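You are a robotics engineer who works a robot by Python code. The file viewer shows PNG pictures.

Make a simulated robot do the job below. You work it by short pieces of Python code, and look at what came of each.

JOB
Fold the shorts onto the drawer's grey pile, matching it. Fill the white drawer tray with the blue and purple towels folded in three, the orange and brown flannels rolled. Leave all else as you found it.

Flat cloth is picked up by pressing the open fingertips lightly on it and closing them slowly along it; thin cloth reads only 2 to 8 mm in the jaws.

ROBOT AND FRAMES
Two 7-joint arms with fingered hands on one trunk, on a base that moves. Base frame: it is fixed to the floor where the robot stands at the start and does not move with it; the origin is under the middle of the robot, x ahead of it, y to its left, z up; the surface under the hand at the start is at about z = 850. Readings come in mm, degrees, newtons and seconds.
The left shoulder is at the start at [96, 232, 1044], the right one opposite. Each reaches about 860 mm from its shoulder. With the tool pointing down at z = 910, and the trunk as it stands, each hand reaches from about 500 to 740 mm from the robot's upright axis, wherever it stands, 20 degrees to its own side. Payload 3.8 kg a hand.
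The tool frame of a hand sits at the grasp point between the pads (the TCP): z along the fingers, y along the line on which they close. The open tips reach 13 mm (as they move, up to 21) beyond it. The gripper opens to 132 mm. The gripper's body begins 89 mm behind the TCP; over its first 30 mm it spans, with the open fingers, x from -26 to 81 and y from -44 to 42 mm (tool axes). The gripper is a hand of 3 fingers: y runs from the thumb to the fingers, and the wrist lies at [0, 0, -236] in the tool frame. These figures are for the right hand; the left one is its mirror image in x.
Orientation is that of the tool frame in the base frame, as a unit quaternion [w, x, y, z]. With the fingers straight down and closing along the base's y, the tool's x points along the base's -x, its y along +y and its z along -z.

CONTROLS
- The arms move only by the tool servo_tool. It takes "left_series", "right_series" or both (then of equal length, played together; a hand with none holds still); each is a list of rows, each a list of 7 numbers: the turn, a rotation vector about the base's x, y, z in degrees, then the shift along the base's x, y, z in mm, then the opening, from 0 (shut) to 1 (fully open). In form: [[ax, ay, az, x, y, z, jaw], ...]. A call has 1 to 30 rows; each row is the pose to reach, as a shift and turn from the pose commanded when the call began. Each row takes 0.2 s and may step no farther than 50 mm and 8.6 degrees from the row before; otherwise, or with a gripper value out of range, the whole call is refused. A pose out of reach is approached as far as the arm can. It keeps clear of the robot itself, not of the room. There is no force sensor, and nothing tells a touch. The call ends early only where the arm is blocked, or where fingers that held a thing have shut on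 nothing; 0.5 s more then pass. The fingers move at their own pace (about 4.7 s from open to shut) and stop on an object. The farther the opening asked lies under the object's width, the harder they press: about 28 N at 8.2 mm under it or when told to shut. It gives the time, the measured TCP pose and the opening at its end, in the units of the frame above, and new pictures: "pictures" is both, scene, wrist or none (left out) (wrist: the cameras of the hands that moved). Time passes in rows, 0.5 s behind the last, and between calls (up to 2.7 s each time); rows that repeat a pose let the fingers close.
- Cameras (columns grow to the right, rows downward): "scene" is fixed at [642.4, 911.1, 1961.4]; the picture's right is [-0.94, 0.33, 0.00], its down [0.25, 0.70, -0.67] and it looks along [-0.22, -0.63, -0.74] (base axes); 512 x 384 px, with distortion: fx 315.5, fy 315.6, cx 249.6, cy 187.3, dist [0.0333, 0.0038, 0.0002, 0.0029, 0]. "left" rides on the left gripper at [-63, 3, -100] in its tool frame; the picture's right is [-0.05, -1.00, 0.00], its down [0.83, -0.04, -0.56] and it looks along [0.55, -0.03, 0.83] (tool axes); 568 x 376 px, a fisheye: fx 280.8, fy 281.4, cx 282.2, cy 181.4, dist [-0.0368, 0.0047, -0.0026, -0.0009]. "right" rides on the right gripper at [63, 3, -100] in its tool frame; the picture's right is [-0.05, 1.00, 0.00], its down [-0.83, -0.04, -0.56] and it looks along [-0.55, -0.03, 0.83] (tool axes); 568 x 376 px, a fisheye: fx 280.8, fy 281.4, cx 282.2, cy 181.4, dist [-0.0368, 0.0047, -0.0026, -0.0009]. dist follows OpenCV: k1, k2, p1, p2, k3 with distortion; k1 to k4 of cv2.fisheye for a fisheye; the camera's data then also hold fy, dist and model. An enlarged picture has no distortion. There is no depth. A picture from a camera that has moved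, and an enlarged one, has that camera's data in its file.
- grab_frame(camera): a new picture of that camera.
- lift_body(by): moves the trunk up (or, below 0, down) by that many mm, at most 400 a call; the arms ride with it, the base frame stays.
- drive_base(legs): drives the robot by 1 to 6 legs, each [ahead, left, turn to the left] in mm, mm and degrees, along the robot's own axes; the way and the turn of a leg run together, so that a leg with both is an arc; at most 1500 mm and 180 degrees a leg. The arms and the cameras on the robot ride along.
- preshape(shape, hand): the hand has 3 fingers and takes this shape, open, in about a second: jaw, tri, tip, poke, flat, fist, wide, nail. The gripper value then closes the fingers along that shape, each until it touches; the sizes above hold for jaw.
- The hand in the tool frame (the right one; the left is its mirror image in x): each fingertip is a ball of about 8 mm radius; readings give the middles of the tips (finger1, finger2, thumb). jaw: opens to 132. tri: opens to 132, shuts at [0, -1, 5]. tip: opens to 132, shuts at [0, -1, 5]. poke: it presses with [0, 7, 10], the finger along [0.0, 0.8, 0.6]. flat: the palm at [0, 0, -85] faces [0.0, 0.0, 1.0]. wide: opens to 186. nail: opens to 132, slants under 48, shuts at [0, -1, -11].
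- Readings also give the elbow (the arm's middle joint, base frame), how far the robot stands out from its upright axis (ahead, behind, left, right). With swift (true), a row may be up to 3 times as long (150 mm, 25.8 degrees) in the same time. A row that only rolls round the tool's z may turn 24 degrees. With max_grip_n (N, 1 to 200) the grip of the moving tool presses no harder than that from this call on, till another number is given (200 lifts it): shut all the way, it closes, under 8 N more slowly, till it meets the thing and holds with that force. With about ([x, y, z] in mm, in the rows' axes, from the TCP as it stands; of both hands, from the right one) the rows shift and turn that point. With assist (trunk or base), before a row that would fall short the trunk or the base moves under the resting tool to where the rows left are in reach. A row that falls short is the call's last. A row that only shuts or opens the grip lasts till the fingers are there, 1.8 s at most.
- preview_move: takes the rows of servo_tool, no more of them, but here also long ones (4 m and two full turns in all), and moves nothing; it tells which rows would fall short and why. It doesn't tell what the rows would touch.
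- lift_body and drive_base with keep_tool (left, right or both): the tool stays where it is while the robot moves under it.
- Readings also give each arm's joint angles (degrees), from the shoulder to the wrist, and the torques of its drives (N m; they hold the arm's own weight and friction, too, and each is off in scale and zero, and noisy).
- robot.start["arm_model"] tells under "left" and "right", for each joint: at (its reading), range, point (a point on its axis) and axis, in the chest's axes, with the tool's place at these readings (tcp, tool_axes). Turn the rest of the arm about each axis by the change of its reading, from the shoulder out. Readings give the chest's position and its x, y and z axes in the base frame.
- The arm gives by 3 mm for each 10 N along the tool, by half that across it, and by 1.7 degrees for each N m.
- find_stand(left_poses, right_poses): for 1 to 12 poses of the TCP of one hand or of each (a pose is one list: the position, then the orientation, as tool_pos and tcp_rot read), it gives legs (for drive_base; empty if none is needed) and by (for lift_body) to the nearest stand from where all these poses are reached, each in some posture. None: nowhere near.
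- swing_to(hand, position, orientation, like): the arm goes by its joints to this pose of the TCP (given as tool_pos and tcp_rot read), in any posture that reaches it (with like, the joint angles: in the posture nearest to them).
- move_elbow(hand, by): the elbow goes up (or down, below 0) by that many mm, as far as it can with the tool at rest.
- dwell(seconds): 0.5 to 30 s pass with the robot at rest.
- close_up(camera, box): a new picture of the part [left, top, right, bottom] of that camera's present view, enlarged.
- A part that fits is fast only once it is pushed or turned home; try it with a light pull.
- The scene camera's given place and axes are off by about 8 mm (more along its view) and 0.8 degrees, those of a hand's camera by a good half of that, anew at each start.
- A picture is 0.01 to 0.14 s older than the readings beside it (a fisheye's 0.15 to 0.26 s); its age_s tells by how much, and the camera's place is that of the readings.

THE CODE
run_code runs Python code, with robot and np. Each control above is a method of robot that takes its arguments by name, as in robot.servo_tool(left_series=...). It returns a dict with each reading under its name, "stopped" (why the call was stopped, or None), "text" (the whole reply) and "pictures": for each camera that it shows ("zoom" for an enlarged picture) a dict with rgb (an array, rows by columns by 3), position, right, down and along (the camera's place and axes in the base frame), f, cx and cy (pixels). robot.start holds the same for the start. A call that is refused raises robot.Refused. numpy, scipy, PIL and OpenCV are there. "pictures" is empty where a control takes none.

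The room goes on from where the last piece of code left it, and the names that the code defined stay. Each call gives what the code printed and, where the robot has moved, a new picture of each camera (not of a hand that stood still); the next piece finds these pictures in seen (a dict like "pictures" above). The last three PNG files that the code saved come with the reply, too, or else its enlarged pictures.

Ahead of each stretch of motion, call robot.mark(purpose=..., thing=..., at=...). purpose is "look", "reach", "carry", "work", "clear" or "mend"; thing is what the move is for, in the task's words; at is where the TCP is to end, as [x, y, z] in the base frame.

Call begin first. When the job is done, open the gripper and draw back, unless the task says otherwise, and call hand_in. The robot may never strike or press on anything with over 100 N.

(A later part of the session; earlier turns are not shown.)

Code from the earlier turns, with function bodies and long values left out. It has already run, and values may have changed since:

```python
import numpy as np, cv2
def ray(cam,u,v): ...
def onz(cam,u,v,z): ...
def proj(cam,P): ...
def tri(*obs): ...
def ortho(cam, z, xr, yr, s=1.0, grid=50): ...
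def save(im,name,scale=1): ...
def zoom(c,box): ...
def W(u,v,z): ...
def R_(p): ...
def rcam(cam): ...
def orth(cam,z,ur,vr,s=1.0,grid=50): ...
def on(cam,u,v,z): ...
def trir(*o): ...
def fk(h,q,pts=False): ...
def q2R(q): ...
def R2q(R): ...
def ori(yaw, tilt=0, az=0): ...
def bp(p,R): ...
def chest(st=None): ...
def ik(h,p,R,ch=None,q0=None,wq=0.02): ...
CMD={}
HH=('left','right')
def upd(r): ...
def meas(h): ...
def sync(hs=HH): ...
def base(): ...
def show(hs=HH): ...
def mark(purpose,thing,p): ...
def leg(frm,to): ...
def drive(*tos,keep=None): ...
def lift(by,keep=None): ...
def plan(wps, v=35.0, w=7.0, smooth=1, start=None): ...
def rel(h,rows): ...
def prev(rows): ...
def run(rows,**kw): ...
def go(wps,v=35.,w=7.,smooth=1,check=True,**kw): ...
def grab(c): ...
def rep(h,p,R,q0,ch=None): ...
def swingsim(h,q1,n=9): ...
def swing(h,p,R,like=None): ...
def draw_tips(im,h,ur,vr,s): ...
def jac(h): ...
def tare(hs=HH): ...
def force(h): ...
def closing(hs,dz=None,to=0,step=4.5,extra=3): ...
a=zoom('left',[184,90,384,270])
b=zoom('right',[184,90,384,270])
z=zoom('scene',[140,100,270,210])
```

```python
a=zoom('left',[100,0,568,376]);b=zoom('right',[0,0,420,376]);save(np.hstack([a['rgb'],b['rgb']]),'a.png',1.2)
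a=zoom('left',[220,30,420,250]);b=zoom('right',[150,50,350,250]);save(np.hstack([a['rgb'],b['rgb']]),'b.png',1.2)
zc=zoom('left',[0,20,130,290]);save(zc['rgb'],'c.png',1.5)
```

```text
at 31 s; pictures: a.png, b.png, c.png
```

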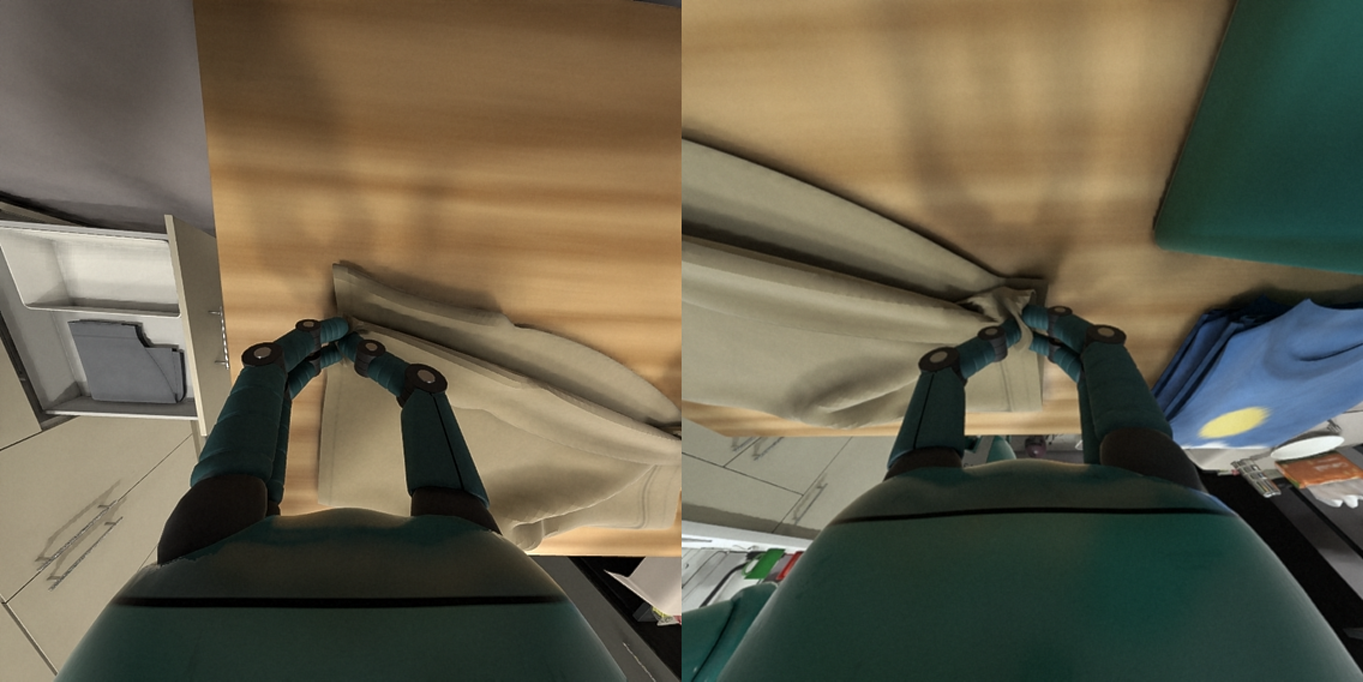

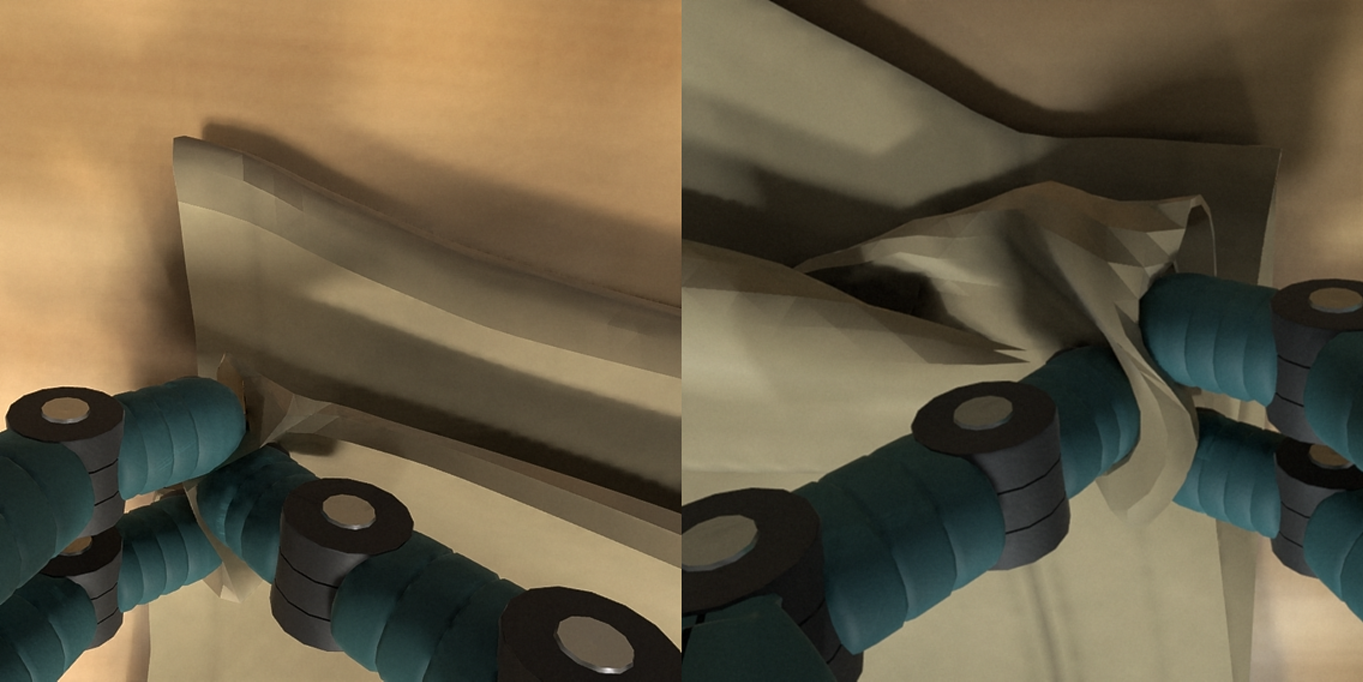

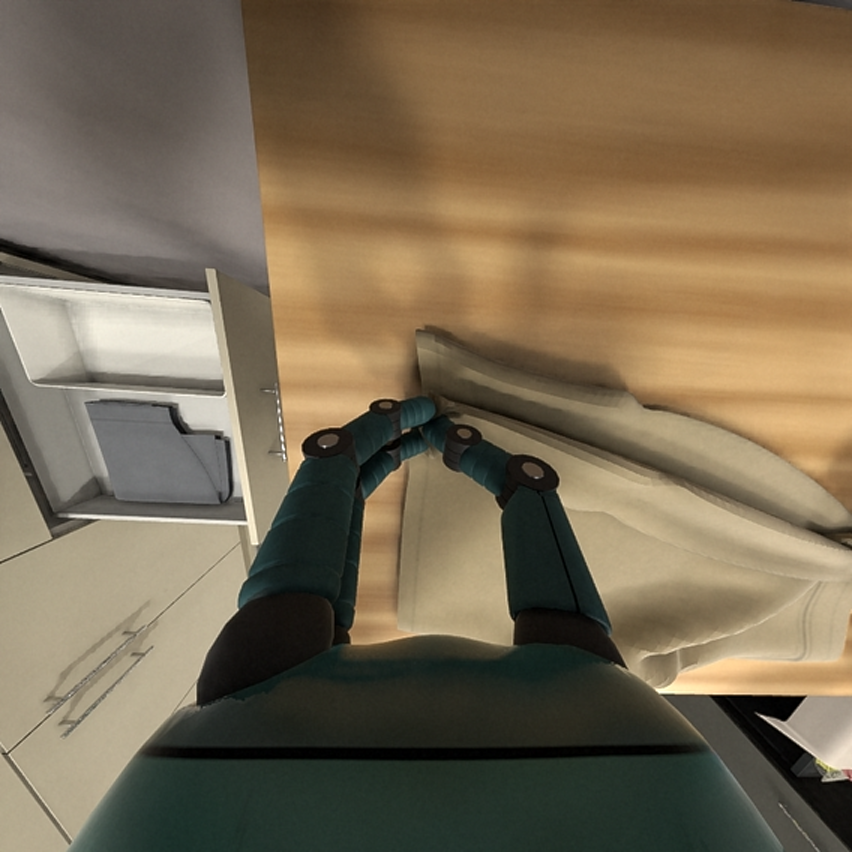

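```python
Rn=grab('right');Ln=grab('left')
print(on(Rn,325,78,853),on(Rn,313,297,857),on(Ln,270,54,860))
z=zoom('scene',[172,110,222,147]);save(z['rgb'],'a.png',2)
save(np.hstack([orth(Ln,856,(400,820),(-400,0),1.6),orth(Rn,856,(400,820),(-650,-250),1.6)]),'b.png')
```

```text
[ 634.7 -555.5  853. ] [ 463.1 -552.4  857. ] [ 766.2 -100.9  860. ]
at 31 s; pictures: a.png, b.png
```

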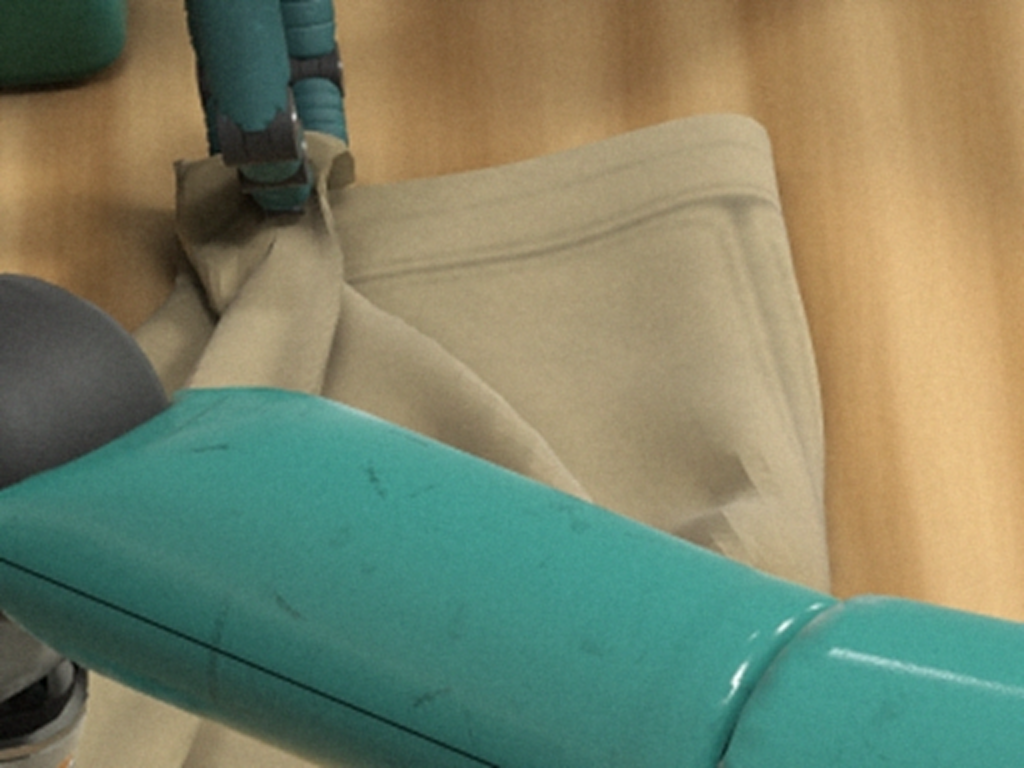

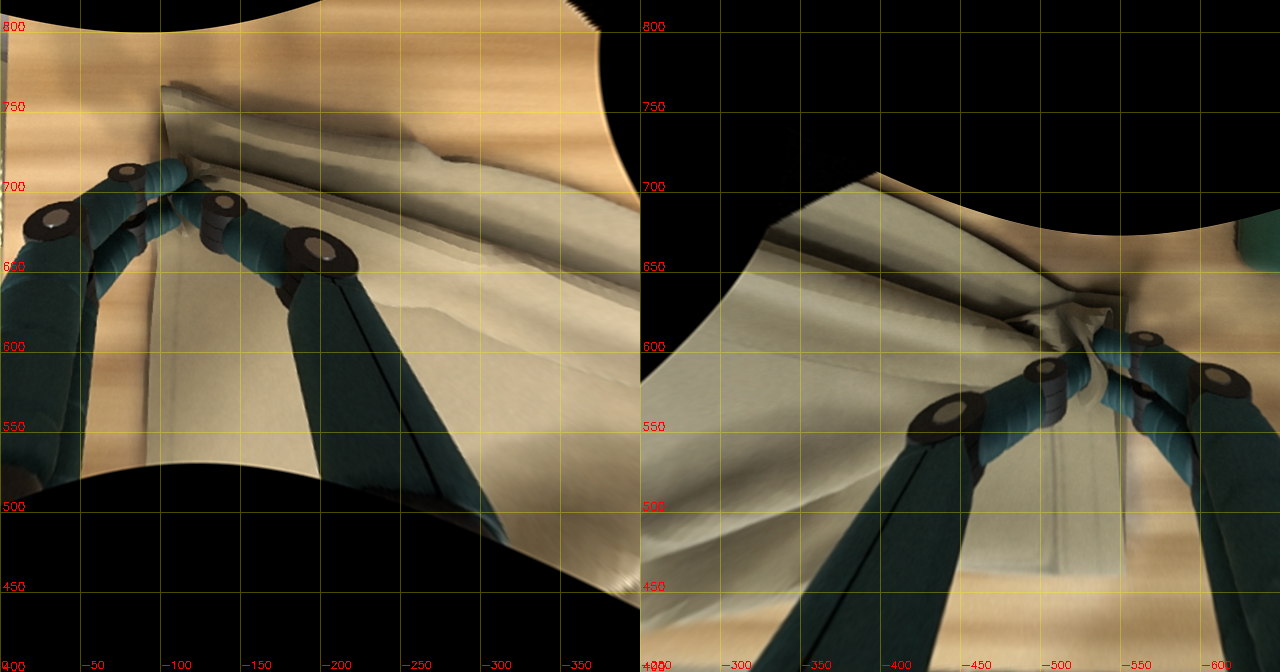

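```python
r=go({'left':[((700,-108,905),None,None),((704,-108,890),None,None),((710,-108,878),None,None)],
      'right':[((535,-533,945),None,None),((555,-533,905),None,None),((572,-533,880),None,None)]},v=20)
mark('clear','shorts',(735,-108,930))
r=go({'left':[(None,None,32,1),((735,-108,884),None,36,3),((730,-108,925),None,40,3)],
      'right':[(None,None,32,1),((600,-533,884),None,36,3),((600,-540,935),None,40,3)]},v=20)
show()
z=zoom('scene',[140,100,240,200]);save(z['rgb'],'a.png',2)
```

```text
10 rows: every row is in reach
7 rows: every row is in reach
left tcp [ 730.4 -108.6  925.3] cmd [ 730. -108.  925.] z [ 0.34 -0.   -0.94] y [ 0.  1. -0.] w 39.0 elbow [ 385.5   28.2 1108.9] 
   q [127.5, 51.4, -81.9, 55.9, -89.5, 79.4, -56.6] tq [21.41, 4.95, 4.25, -0.49, -0.14, -0.46, -0.09] 
   tips [[-11.7, 28.9, 4.6], [11.8, 28.2, 5.3], [0.0, -29.1, 4.2]]
right tcp [ 599.7 -540.1  935.8] cmd [ 600. -540.  935.] z [ 0.01 -0.   -1.  ] y [ 0. -1.  0.] w 40.0 elbow [ 356.6 -702.  1104. ] 
   q [122.6, 63.8, -70.5, 74.2, -81.9, 102.2, -50.7] tq [19.58, 2.54, 4.96, -0.39, -0.05, -0.01, 0.02] 
   tips [[12.2, 28.1, 4.5], [-12.1, 28.8, 6.0], [-0.1, -30.2, 3.7]]
base [-1.39e+01 -3.03e+02  2.00e-01] chest [  39. -304. 1029.] trunk [-330.0, 151.0] out [780.0, 280.0, 400.0, 460.0] t 35.5
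at 36 s; pictures: scene, right, left, a.png
```

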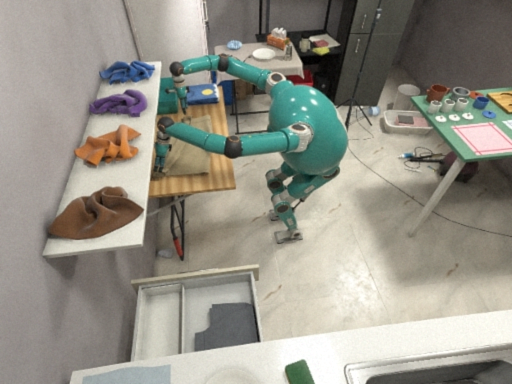

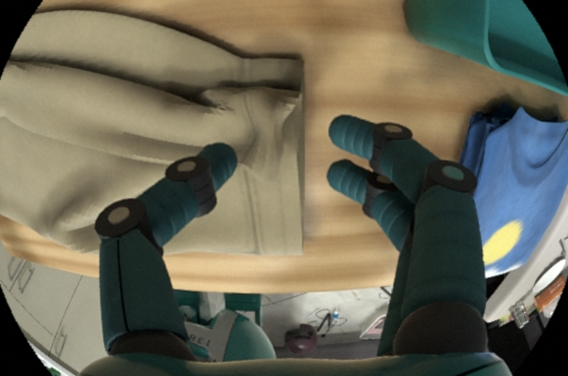

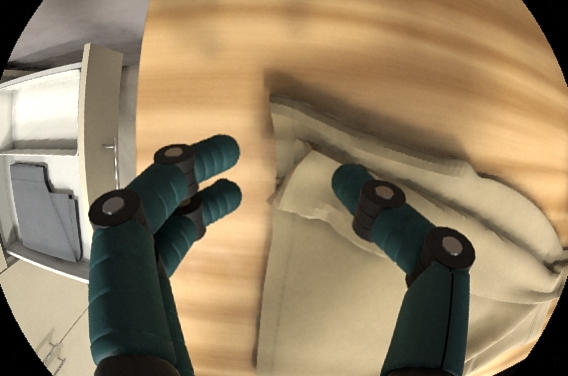

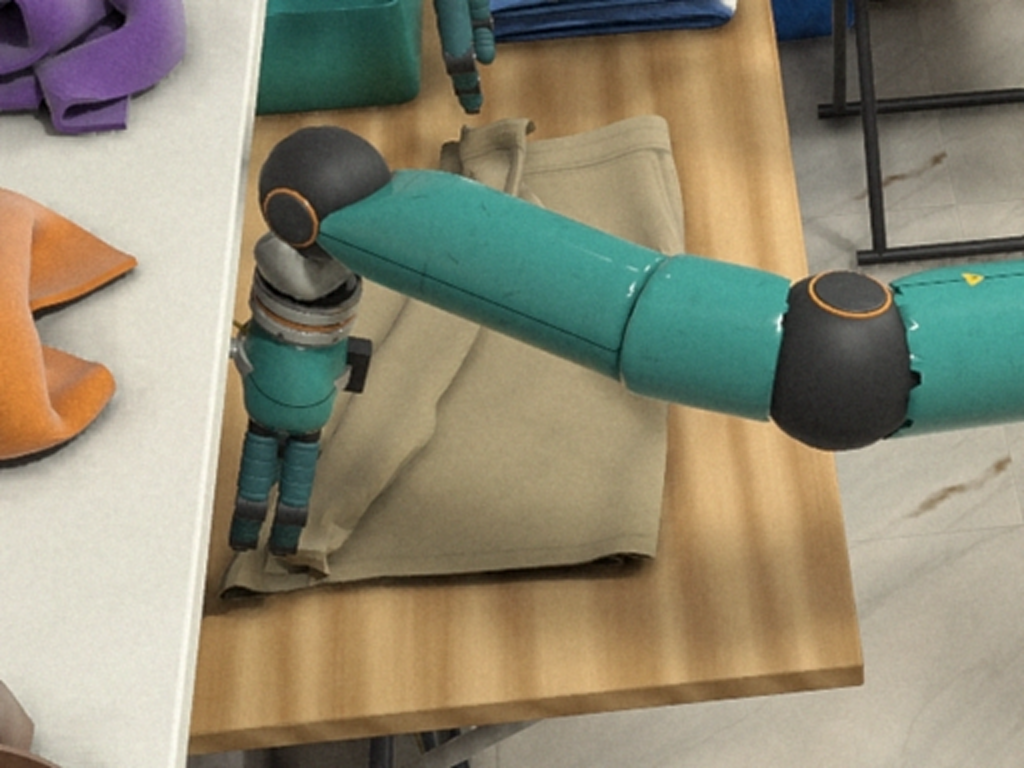

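```python
Rn=grab('right');Ln=grab('left')
a=zoom('left',[240,80,480,290]);b=zoom('right',[100,40,330,260]);save(np.hstack([a['rgb'],b['rgb']]),'a.png',1.2)
save(np.hstack([orth(Ln,862,(400,820),(-400,0),1.6),orth(Rn,862,(400,820),(-650,-250),1.6)]),'b.png')
z1=zoom('scene',[152,150,192,180]);z2=zoom('scene',[165,105,205,135]);save(np.hstack([z1['rgb'],z2['rgb']]),'c.png',1.3)
```

```text
at 36 s; pictures: a.png, b.png, c.png
```

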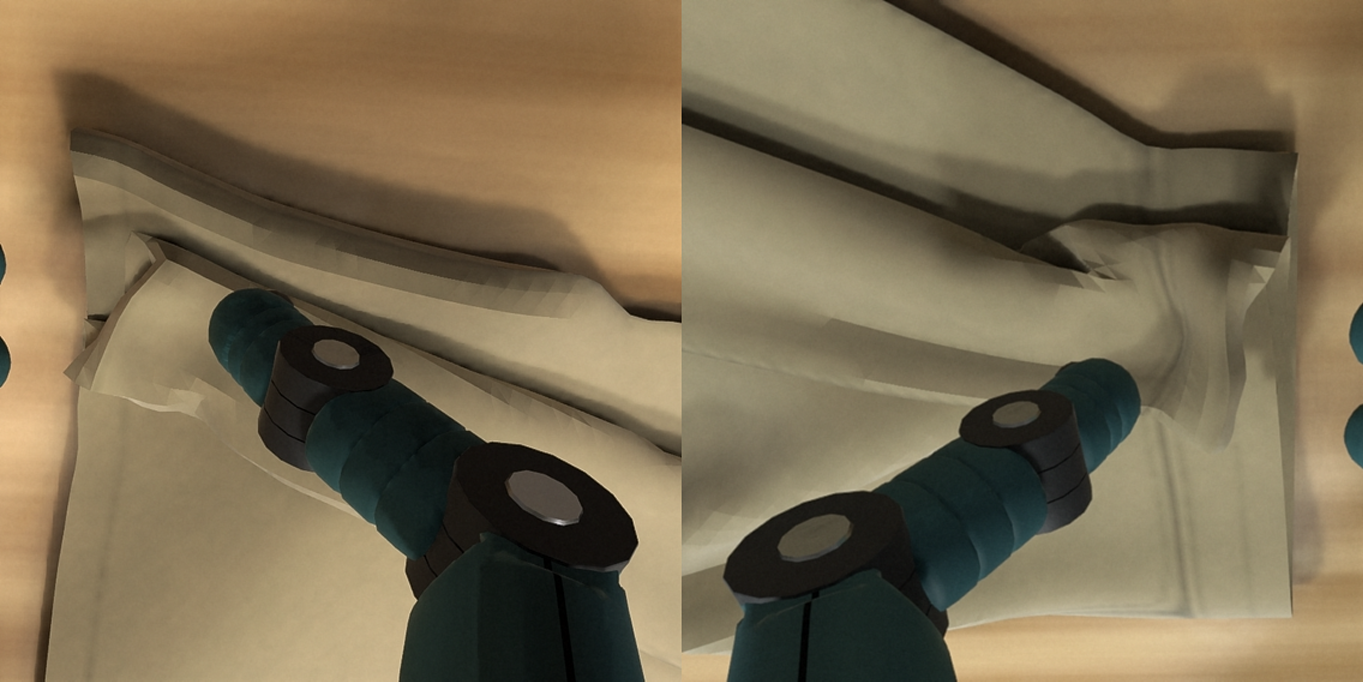

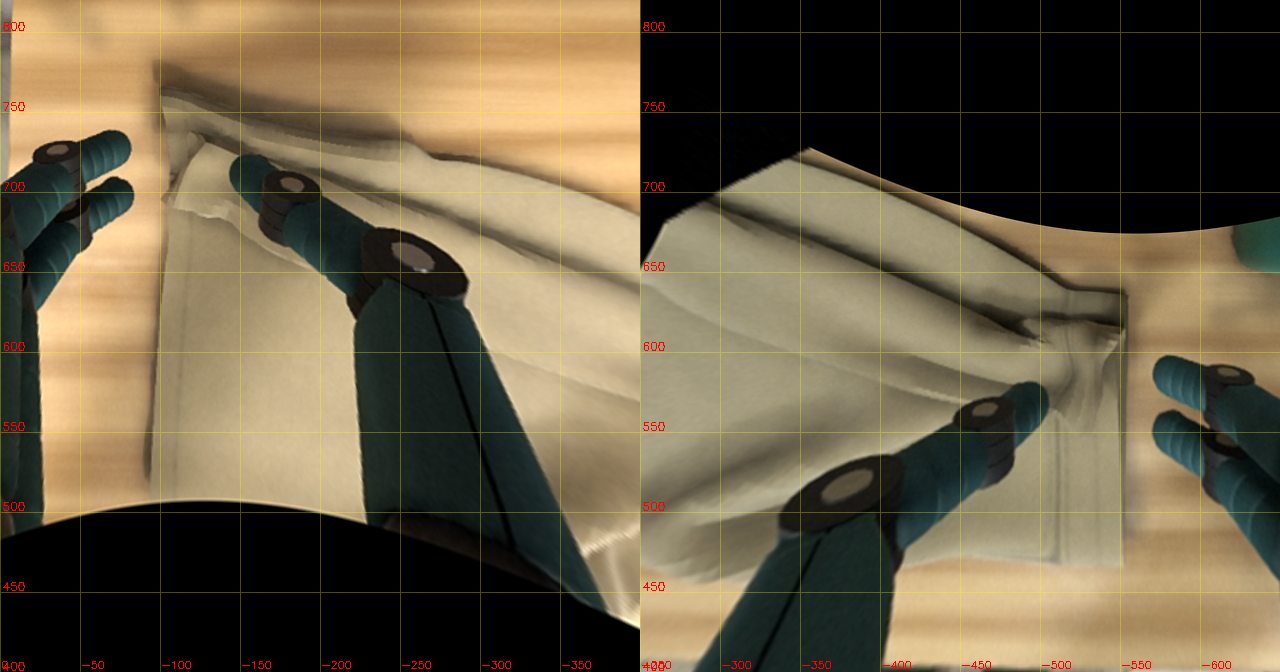

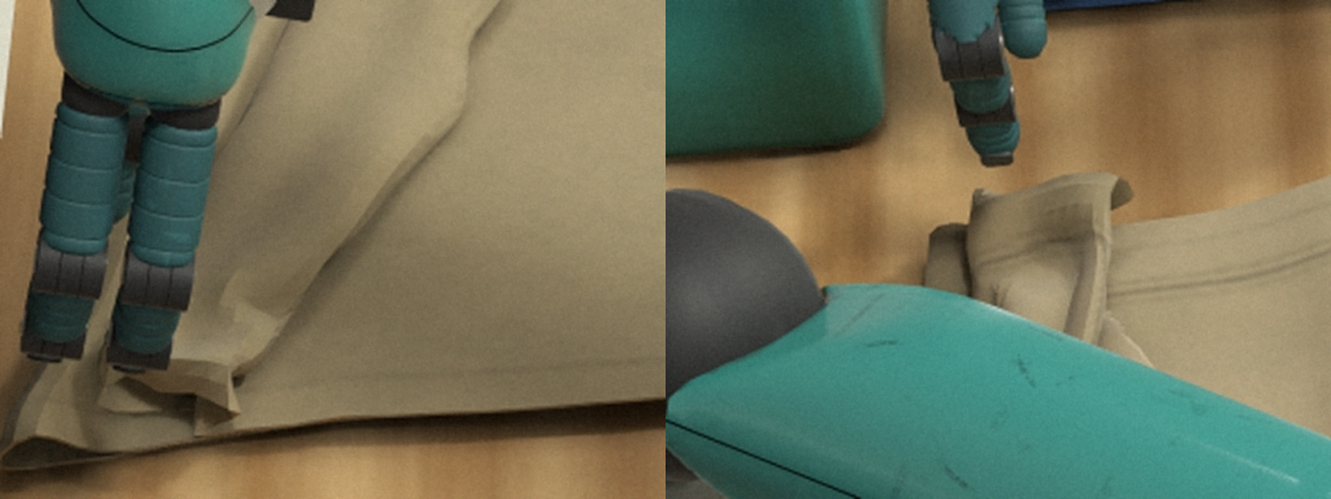

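```python
def tcp_for(tip,R,off): return np.array(tip,float)-R@np.array(off,float)
TH70=(0,-44,4)
Rr=ori(15,27,15);Rl=ori(-10,35,-10)
mark('mend','shorts',tcp_for((545,-528,868),Rr,TH70))
w={'right':[(tcp_for((535,-530,905),Rr,TH70),Rr,70),(tcp_for((540,-528,868.5),Rr,TH70),Rr,70,3)],
   'left':[(tcp_for((640,-115,900),Rl,TH70),Rl,70),(tcp_for((650,-116,865),Rl,TH70),Rl,70,3)]}
rows=plan(w,v=25,w=8)
for h in HH:
    print(h,[round(float(min((p+R@np.array(t))[2] for t in[(12,44,5),(-12,44,5),(0,-44,4)]))) for p,R,j in rows[h]])
if prev(rows): r=run(rows)
show()
z1=zoom('scene',[150,140,210,185]);z2=zoom('scene',[165,105,225,150]);save(np.hstack([z1['rgb'],z2['rgb']]),'c.png',1.3)
```

```text
left [919, 917, 915, 913, 911, 909, 907, 905, 904, 903, 902, 901, 900, 897, 888, 877, 865]
right [929, 928, 926, 924, 922, 920, 918, 916, 914, 912, 910, 908, 906, 902, 893, 881, 868]
17 rows: every row is in reach
left tcp [ 682.9 -122.1  893.9] cmd [ 683.2 -121.9  893.5] z [ 0.57 -0.1  -0.82] y [ 0.81 -0.14  0.57] w 69.2 elbow [ 341.6  115.3 1108. ] 
   q [124.1, 68.5, -87.0, 93.7, -103.4, 59.8, -130.4] tq [18.69, 4.19, 5.56, -0.22, -0.29, -0.57, 0.02] 
   tips [[-11.4, 43.0, 4.9], [12.6, 42.3, 4.4], [0.2, -43.4, 4.1]]
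right tcp [ 575.8 -518.   892.9] cmd [ 576.1 -518.3  892. ] z [ 0.44  0.12 -0.89] y [0.86 0.23 0.46] w 69.5 elbow [ 291.5 -783.4 1084. ] 
   q [110.5, 81.2, -66.9, 112.9, -98.8, 73.2, -134.2] tq [14.98, 2.56, 5.46, -0.63, -0.22, -0.43, -0.02] 
   tips [[12.0, 43.1, 4.6], [-12.1, 43.4, 5.7], [-0.3, -44.0, 3.8]]
base [-1.39e+01 -3.03e+02  2.00e-01] chest [  38. -304. 1030.] trunk [-330.0, 151.0] out [750.0, 280.0, 490.0, 550.0] t 39.6
at 40 s; pictures: scene, right, left, c.png
```

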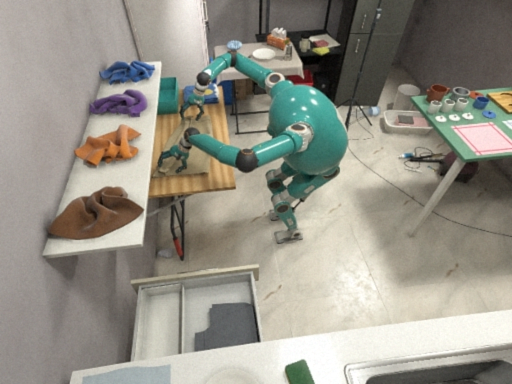

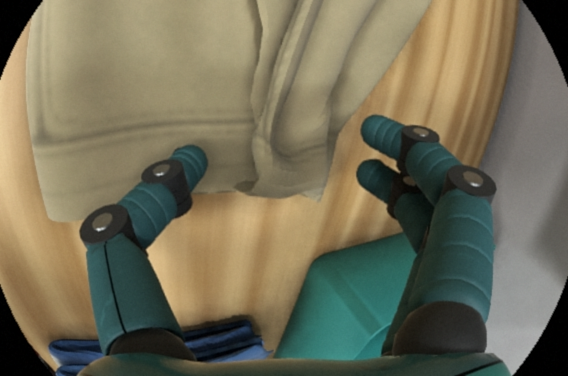

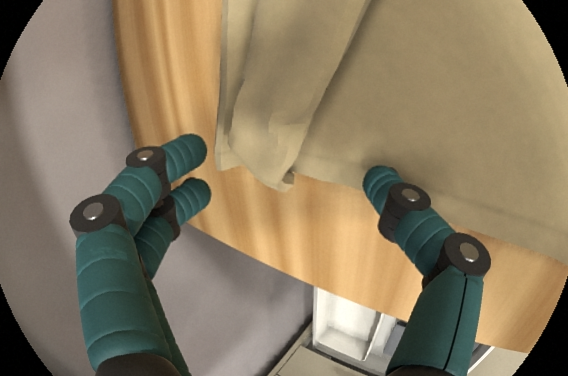

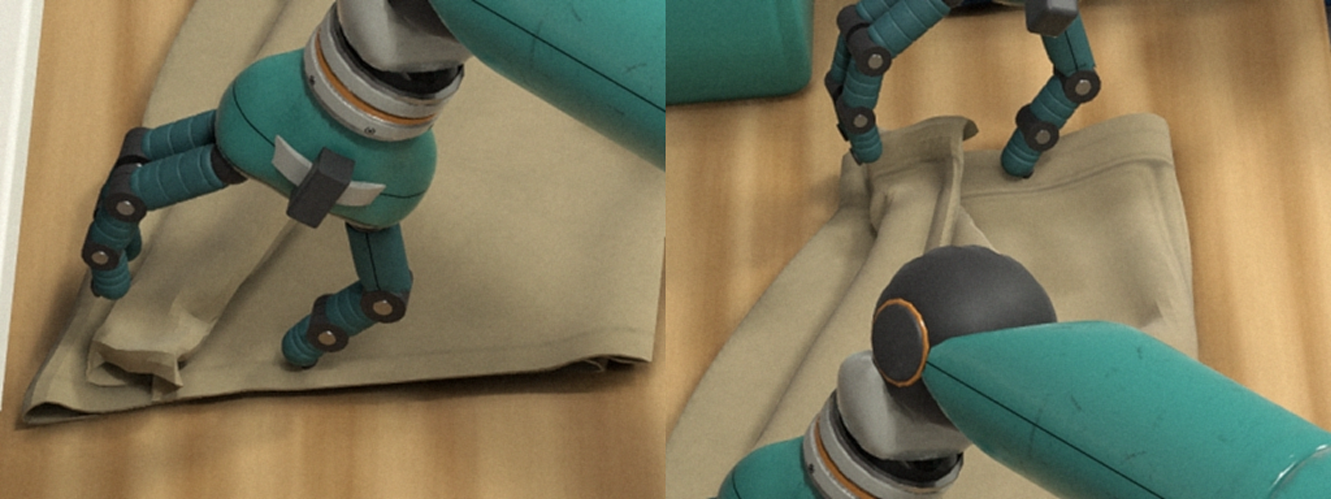

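```python
mark('mend','shorts',tcp_for((680,-470,870),Rr,TH70))
w={'right':[(tcp_for((585,-520,870),Rr,TH70),None,None),(tcp_for((625,-503,871),Rr,TH70),None,None),(tcp_for((675,-470,869),Rr,TH70),None,None)],
   'left':[(tcp_for((695,-125,866),Rl,TH70),None,None),(tcp_for((730,-142,868),Rl,TH70),None,None),(tcp_for((765,-175,872),Rl,TH70),None,None)]}
r=go(w,v=12)
show()
z=zoom('scene',[140,100,240,200]);save(z['rgb'],'a.png',2)
```

```text
13 rows: every row is in reach
left tcp [ 797.4 -181.3  901. ] cmd [ 798.2 -180.9  900.5] z [ 0.57 -0.1  -0.82] y [ 0.81 -0.14  0.57] w 69.5 elbow [ 401.8  -14.8 1082.8] 
   q [124.5, 42.6, -83.8, 49.6, -95.2, 59.5, -151.9] tq [23.02, 6.13, 3.87, -0.47, -0.22, -0.72, -0.03] 
   tips [[-11.4, 43.0, 4.9], [12.6, 42.3, 4.4], [0.2, -43.4, 4.1]]
right tcp [ 710.3 -460.   893.1] cmd [ 711.1 -460.3  892.5] z [ 0.44  0.12 -0.89] y [0.86 0.23 0.45] w 70.2 elbow [ 377.  -675.8 1068. ] 
   q [116.7, 56.9, -70.3, 75.2, -99.7, 73.0, -148.6] tq [21.18, 3.87, 5.3, 0.2, -0.36, -0.82, 0.01] 
   tips [[12.0, 43.1, 4.6], [-12.1, 43.4, 5.7], [-0.3, -44.0, 3.8]]
base [-1.39e+01 -3.03e+02  2.00e-01] chest [  39. -304. 1030.] trunk [-330.0, 151.0] out [860.0, 280.0, 360.0, 440.0] t 42.7
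at 43 s; pictures: scene, right, left, a.png
```

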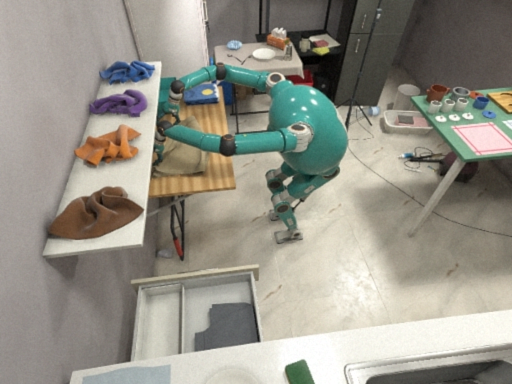

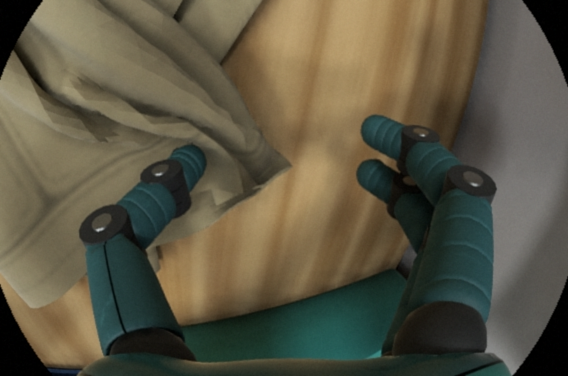

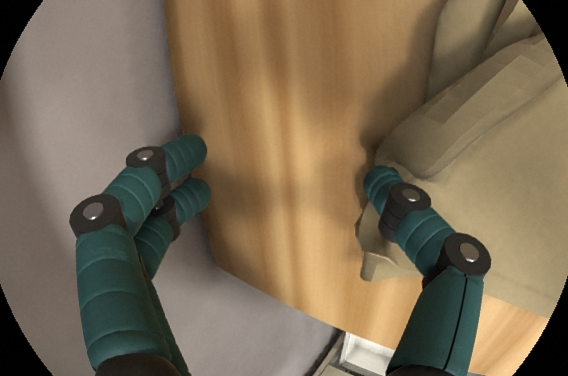

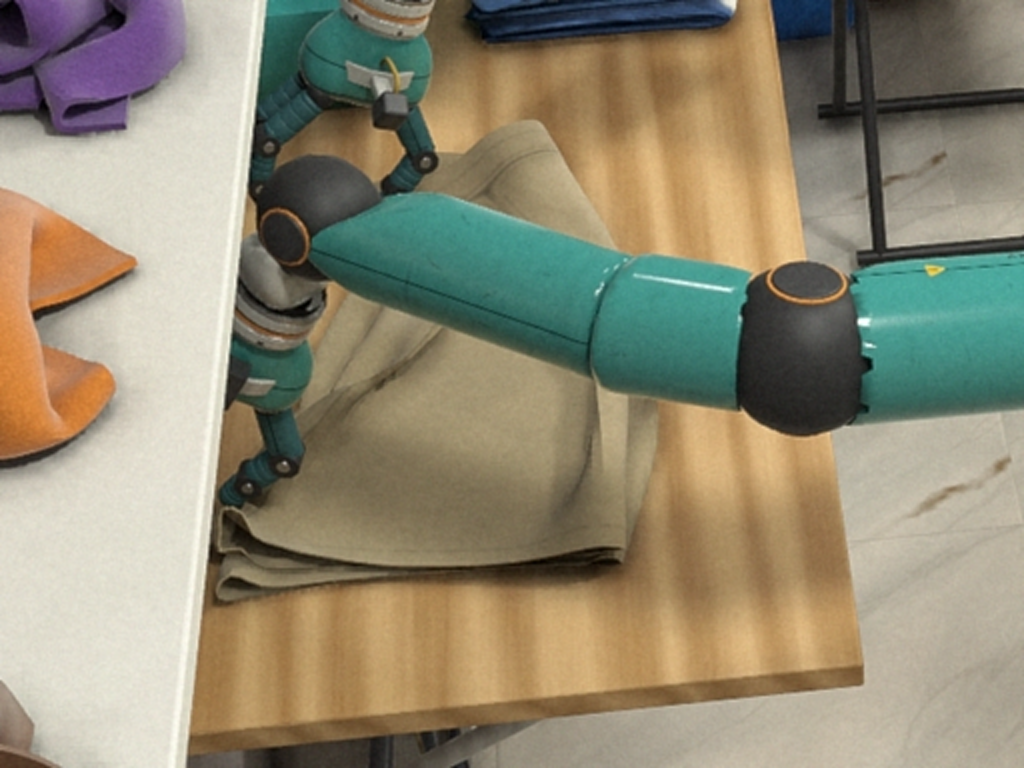

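```python
mark('mend','shorts',(480,-60,1000))
w={'right':[((690,-465,930),None,None),((520,-560,1000),ori(-45,10,0),60)],
   'left':[((770,-175,935),ori(-10,40,-10),None),((440,-20,1000),ori(45,10,0),60)]}
r=go(w,v=35)
show()
z=zoom('scene',[140,100,240,200]);save(z['rgb'],'a.png',2);save(orth(z,858,(350,850),(-700,50),1.4),'b.png')
```

```text
13 rows: every row is in reach
left tcp [ 440.3  -19.9 1000.3] cmd [ 440.  -20. 1000.] z [ 0.17  0.   -0.98] y [0.7  0.7  0.12] w 60.2 elbow [ 214.1  202.4 1158. ] 
   q [142.4, 95.6, -82.2, 117.8, -69.7, 96.2, -81.1] tq [10.48, -2.73, 4.27, -1.83, 0.02, -0.29, -0.05] 
   tips [[-11.8, 37.3, 5.0], [12.1, 37.6, 4.8], [-1.1, -38.9, 5.0]]
right tcp [ 520.  -559.8 1000.3] cmd [ 520. -560. 1000.] z [ 0.18  0.   -0.98] y [ 0.7  -0.71  0.13] w 59.2 elbow [ 289.  -769.8 1133. ] 
   q [126.3, 81.1, -65.4, 101.7, -78.2, 101.2, -83.3] tq [14.68, 1.34, 4.64, -1.68, -0.08, -0.13, -0.1] 
   tips [[12.1, 38.8, 5.8], [-11.9, 36.8, 5.1], [-0.6, -38.0, 4.4]]
base [-1.380e+01 -3.031e+02  2.000e-01] chest [  39. -304. 1030.] trunk [-330.0, 151.0] out [590.0, 280.0, 580.0, 530.0] t 45.9
at 46 s; pictures: scene, right, left, a.png, b.png
```

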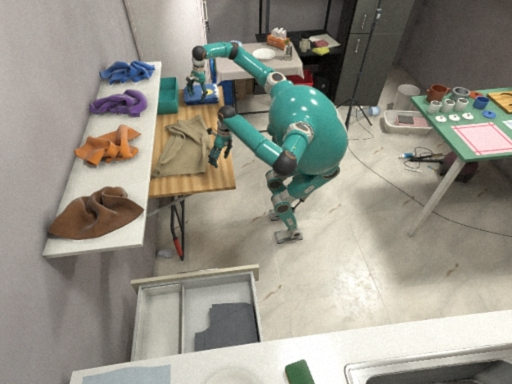

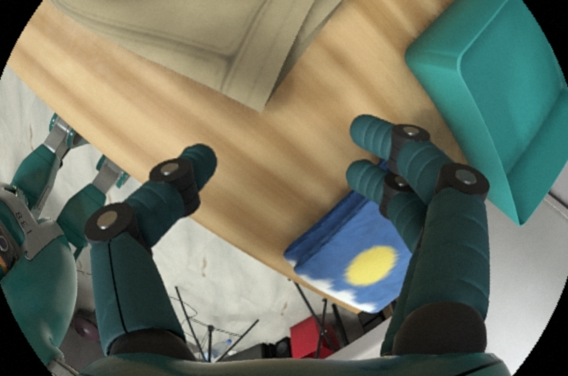

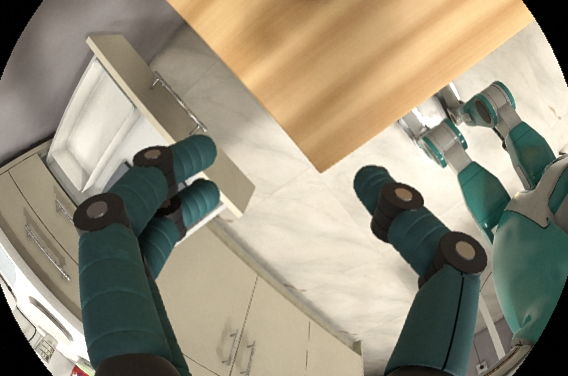

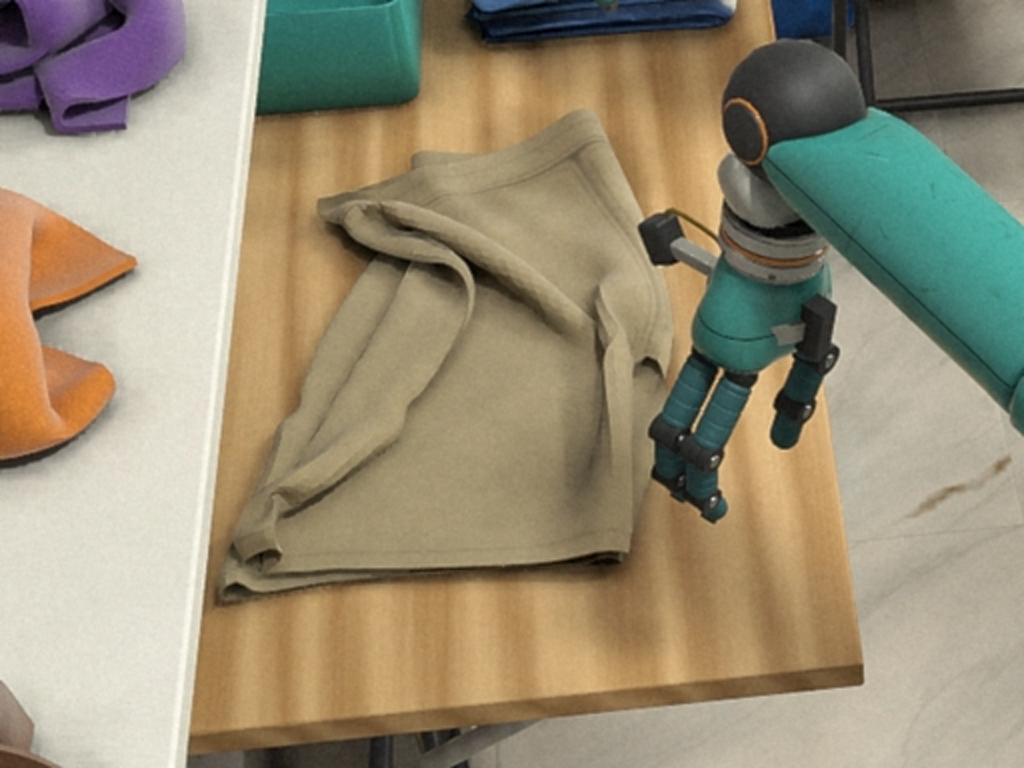

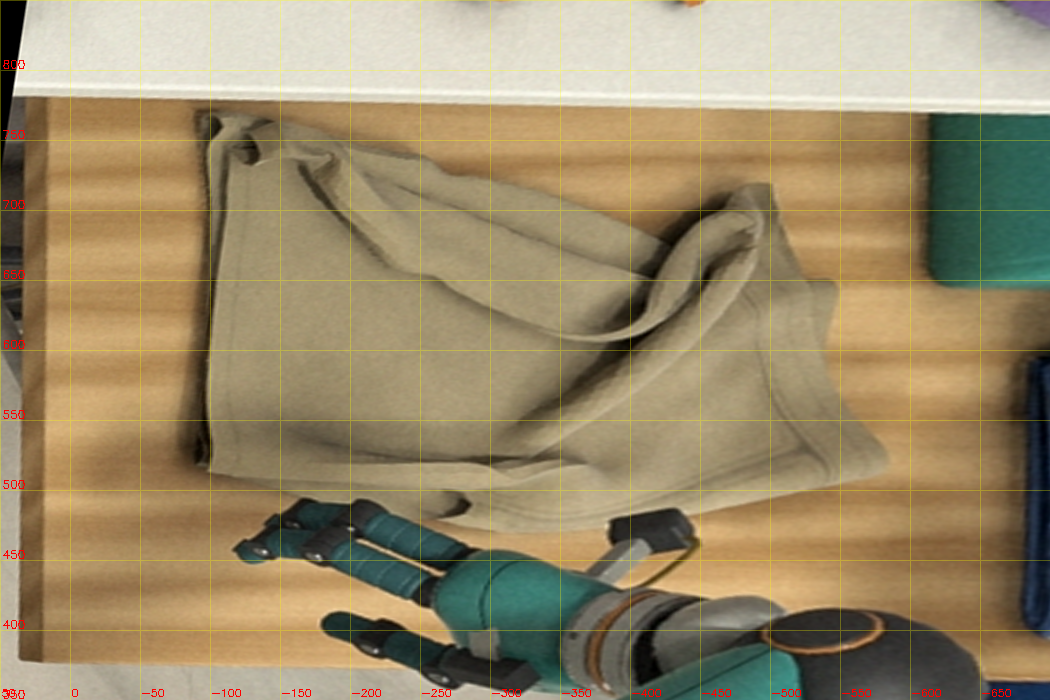

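```python
mark('mend','shorts',(750,-128,915))
w={'right':[((700,-492,915),ori(-90,18),46)],
   'left':[((742,-128,925),ori(90,28),40)]}
rows=plan(w,v=30)
c,A=chest()
for h in HH: print(h,[ (p-236*R[:,2]).round()[[0,2]].tolist() for p,R,j in rows[h][-5:]])
if prev(rows): r=run(rows)
show()
a=zoom('left',[184,60,384,260]);b=zoom('right',[184,60,384,260]);save(np.hstack([a['rgb'],b['rgb']]),'a.png',1.2)
z1=zoom('scene',[150,150,190,180]);save(z1['rgb'],'c.png',1.3)
```

```text
left [[546.0, 1172.0], [567.0, 1162.0], [588.0, 1153.0], [610.0, 1143.0], [631.0, 1133.0]]
right [[573.0, 1174.0], [586.0, 1165.0], [600.0, 1157.0], [613.0, 1148.0], [627.0, 1139.0]]
11 rows: every row is in reach
left tcp [ 742.  -128.2  925.1] cmd [ 742. -128.  925.] z [ 0.47  0.   -0.88] y [-0.    1.    0.01] w 40.8 elbow [ 380.5   33.2 1121.9] 
   q [130.5, 53.1, -90.0, 64.2, -91.4, 69.0, -48.2] tq [20.54, 4.68, 4.93, -1.35, -0.3, -0.56, -0.16] 
   tips [[-11.9, 27.7, 5.0], [11.5, 27.8, 5.4], [-0.1, -28.9, 3.9]]
right tcp [ 700.1 -492.6  915.5] cmd [ 700. -492.  915.] z [ 0.31 -0.   -0.95] y [-0. -1.  0.] w 45.8 elbow [ 381.5 -656.6 1093. ] 
   q [122.6, 54.5, -73.7, 65.9, -94.7, 84.5, -50.7] tq [22.47, 2.7, 4.44, -0.8, -0.12, -0.23, -0.1] 
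   tips [[11.8, 30.8, 5.3], [-12.1, 30.8, 5.0], [-0.1, -31.6, 4.7]]
base [-1.39e+01 -3.03e+02  2.00e-01] chest [  38. -304. 1030.] trunk [-330.0, 151.0] out [780.0, 280.0, 410.0, 420.0] t 48.8
at 49 s; pictures: scene, right, left, a.png, c.png
```

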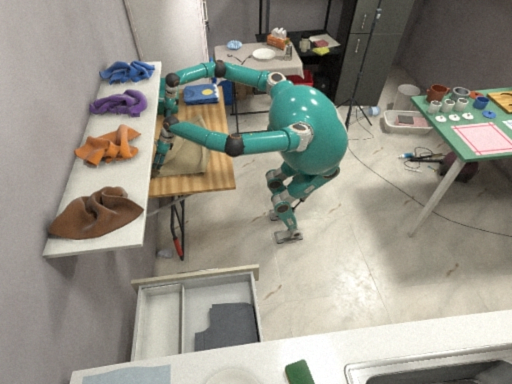

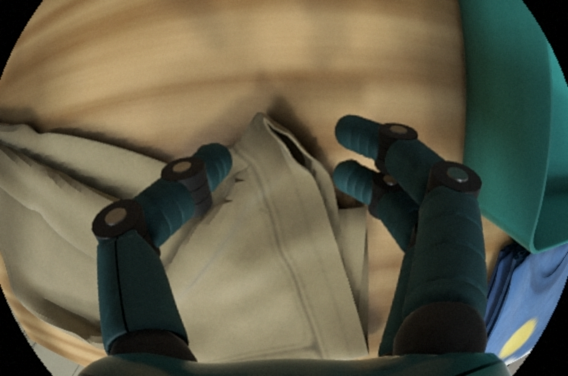

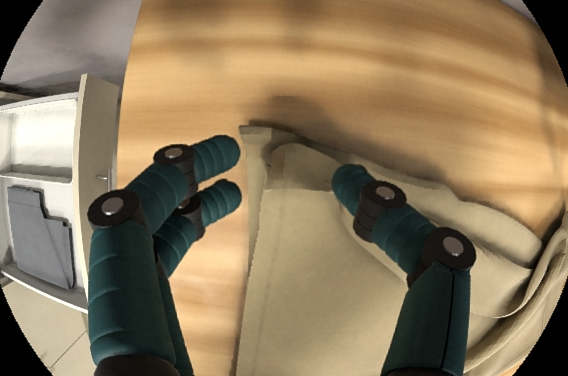

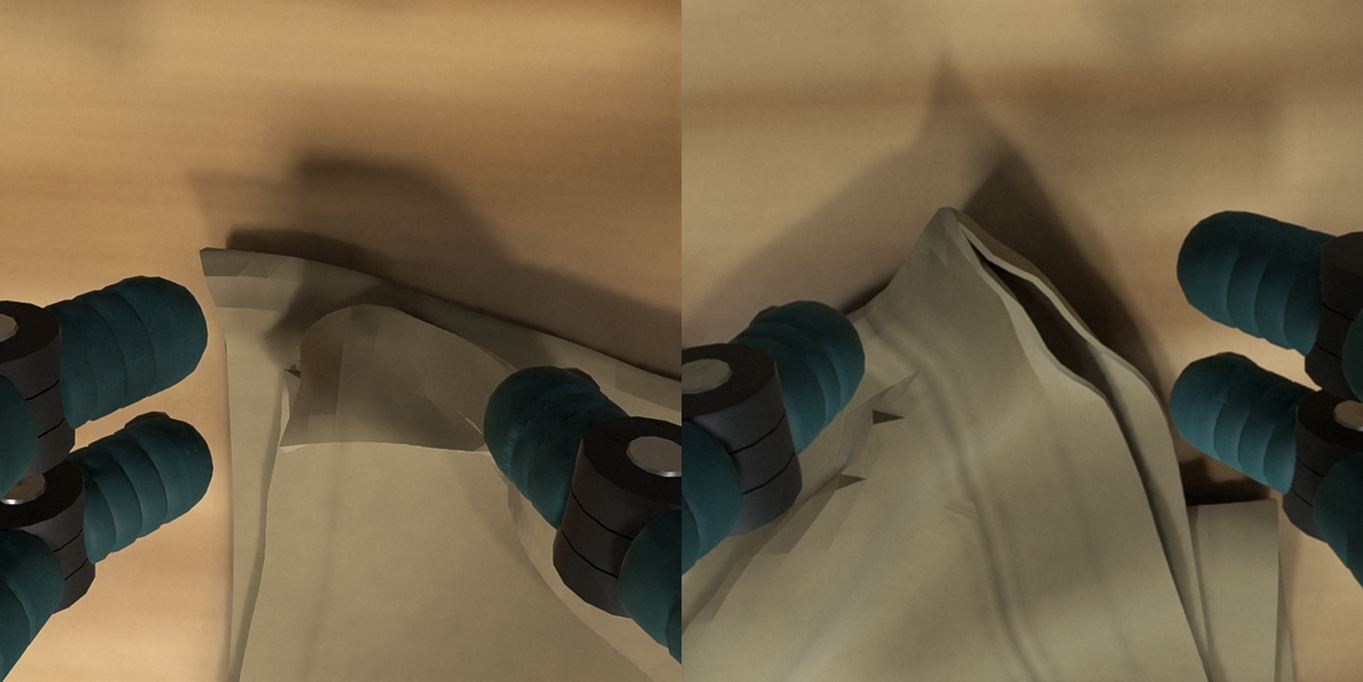

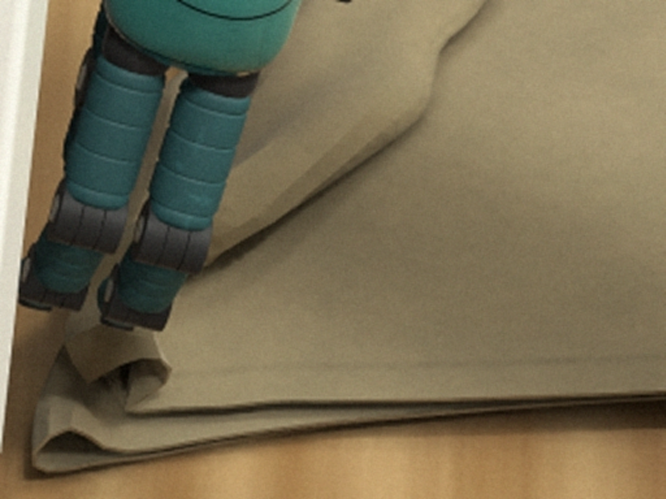

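```python
print('hem curl',trir((a,280/1.2,450/1.2),(z1,168/1.3,368/1.3)),trir((a,280/1.2,450/1.2),(z1,160/1.3,400/1.3)))
print('bottom corner',trir((a,201/1.2,249/1.2),(z1,36/1.3,430/1.3)))
print('waist corner',trir((b,(947-681)/1.2,208/1.2),(z,318/2,199/2)))
for zz in (865,875,885): print(zz,on(a,280/1.2,450/1.2,zz),on(a,480/1.2,452/1.2,zz),on(a,360/1.2,305/1.2,zz))
Rn=grab('right');Ln=grab('left')
A1=draw_tips(orth(Ln,872,(560,820),(-400,-60),1.8,20),'left',(560,820),(-400,-60),1.8)
A2=draw_tips(orth(Rn,862,(560,820),(-620,-280),1.8,20),'right',(560,820),(-620,-280),1.8)
save(np.hstack([A1,A2]),'b.png')
```

```text
hem curl (array([ 726.8, -117.9,  870.2]), array([2.5, 2.5])) (array([ 728.3, -116.5,  860.3]), array([5.6, 5.6]))
bottom corner (array([ 765.9, -100.5,  866.7]), array([0.9, 0.9]))
waist corner (array([ 720.3, -480.6,  870.9]), array([4.9, 4.9]))
865 [ 723.7 -118.5  865. ] [ 725.1 -161.3  865. ] [ 755.1 -134.1  865. ]
875 [ 725.  -118.9  875. ] [ 726.4 -159.3  875. ] [ 754.7 -133.6  875. ]
885 [ 726.4 -119.3  885. ] [ 727.7 -157.3  885. ] [ 754.3 -133.1  885. ]
at 49 s; pictures: b.png
```

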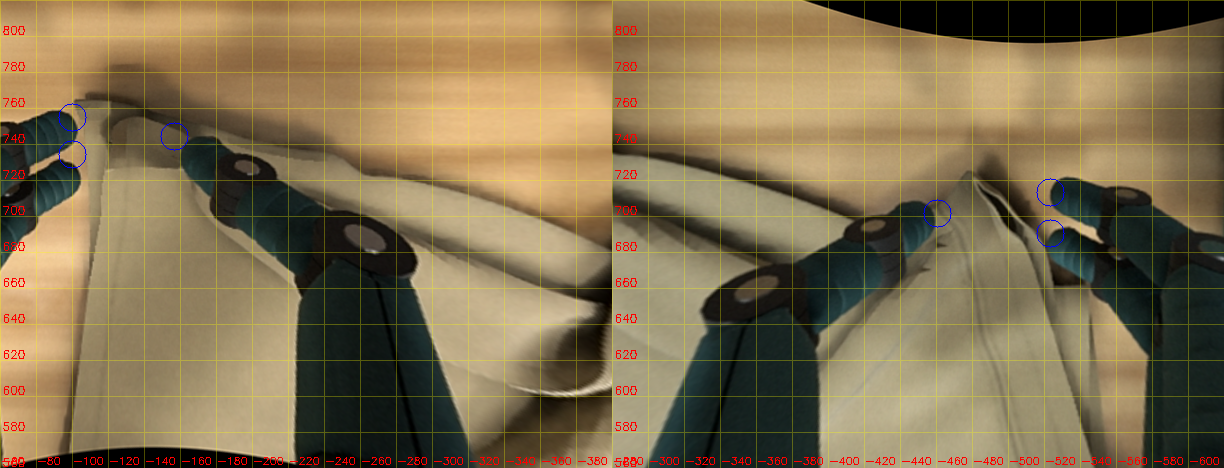

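```python
Rl=ori(-5,32,-5);Rr=ori(-65,18,0)
TH44=(0,-31,4)
w={'right':[((700,-484,905),Rr,46),((700,-484,868),None,46,4)],
   'left':[(tcp_for((698,-140,905),Rl,TH44),Rl,44),(tcp_for((703,-140,867.5),Rl,TH44),None,44,4)]}
r=go(w,v=20,w=8)
show()
a=zoom('left',[184,60,384,260]);b=zoom('right',[184,60,384,260]);save(np.hstack([a['rgb'],b['rgb']]),'a.png',1.2)
z1=zoom('scene',[150,150,190,180]);save(z1['rgb'],'c.png',1.3)
```

```text
16 rows: every row is in reach
left tcp [ 726.5 -142.1  887.7] cmd [ 727.1 -142.1  887.3] z [ 0.53 -0.05 -0.85] y [ 0.84 -0.07  0.53] w 44.2 elbow [ 372.5   59.3 1111.8] 
   q [128.1, 57.5, -92.6, 77.0, -97.0, 60.2, -132.4] tq [20.0, 4.25, 5.37, -0.84, -0.24, -0.52, 0.04] 
   tips [[-11.7, 29.2, 5.2], [11.9, 29.7, 5.0], [-0.2, -30.3, 4.1]]
right tcp [ 699.4 -483.3  871.6] cmd [ 700. -484.  868.] z [ 0.32  0.01 -0.95] y [ 0.4  -0.91  0.13] w 45.8 elbow [ 384.2 -659.  1072. ] 
   q [118.8, 54.1, -74.7, 68.7, -96.5, 79.9, -72.6] tq [17.2, 3.34, 3.26, -0.48, -0.26, 0.26, -0.21] 
   tips [[11.8, 30.8, 5.3], [-12.1, 30.8, 5.0], [-0.1, -31.6, 4.7]]
base [-1.39e+01 -3.03e+02  2.00e-01] chest [  38. -303. 1030.] trunk [-330.0, 151.0] out [780.0, 280.0, 440.0, 420.0] t 52.5
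at 52 s; pictures: scene, right, left, a.png, c.png
```

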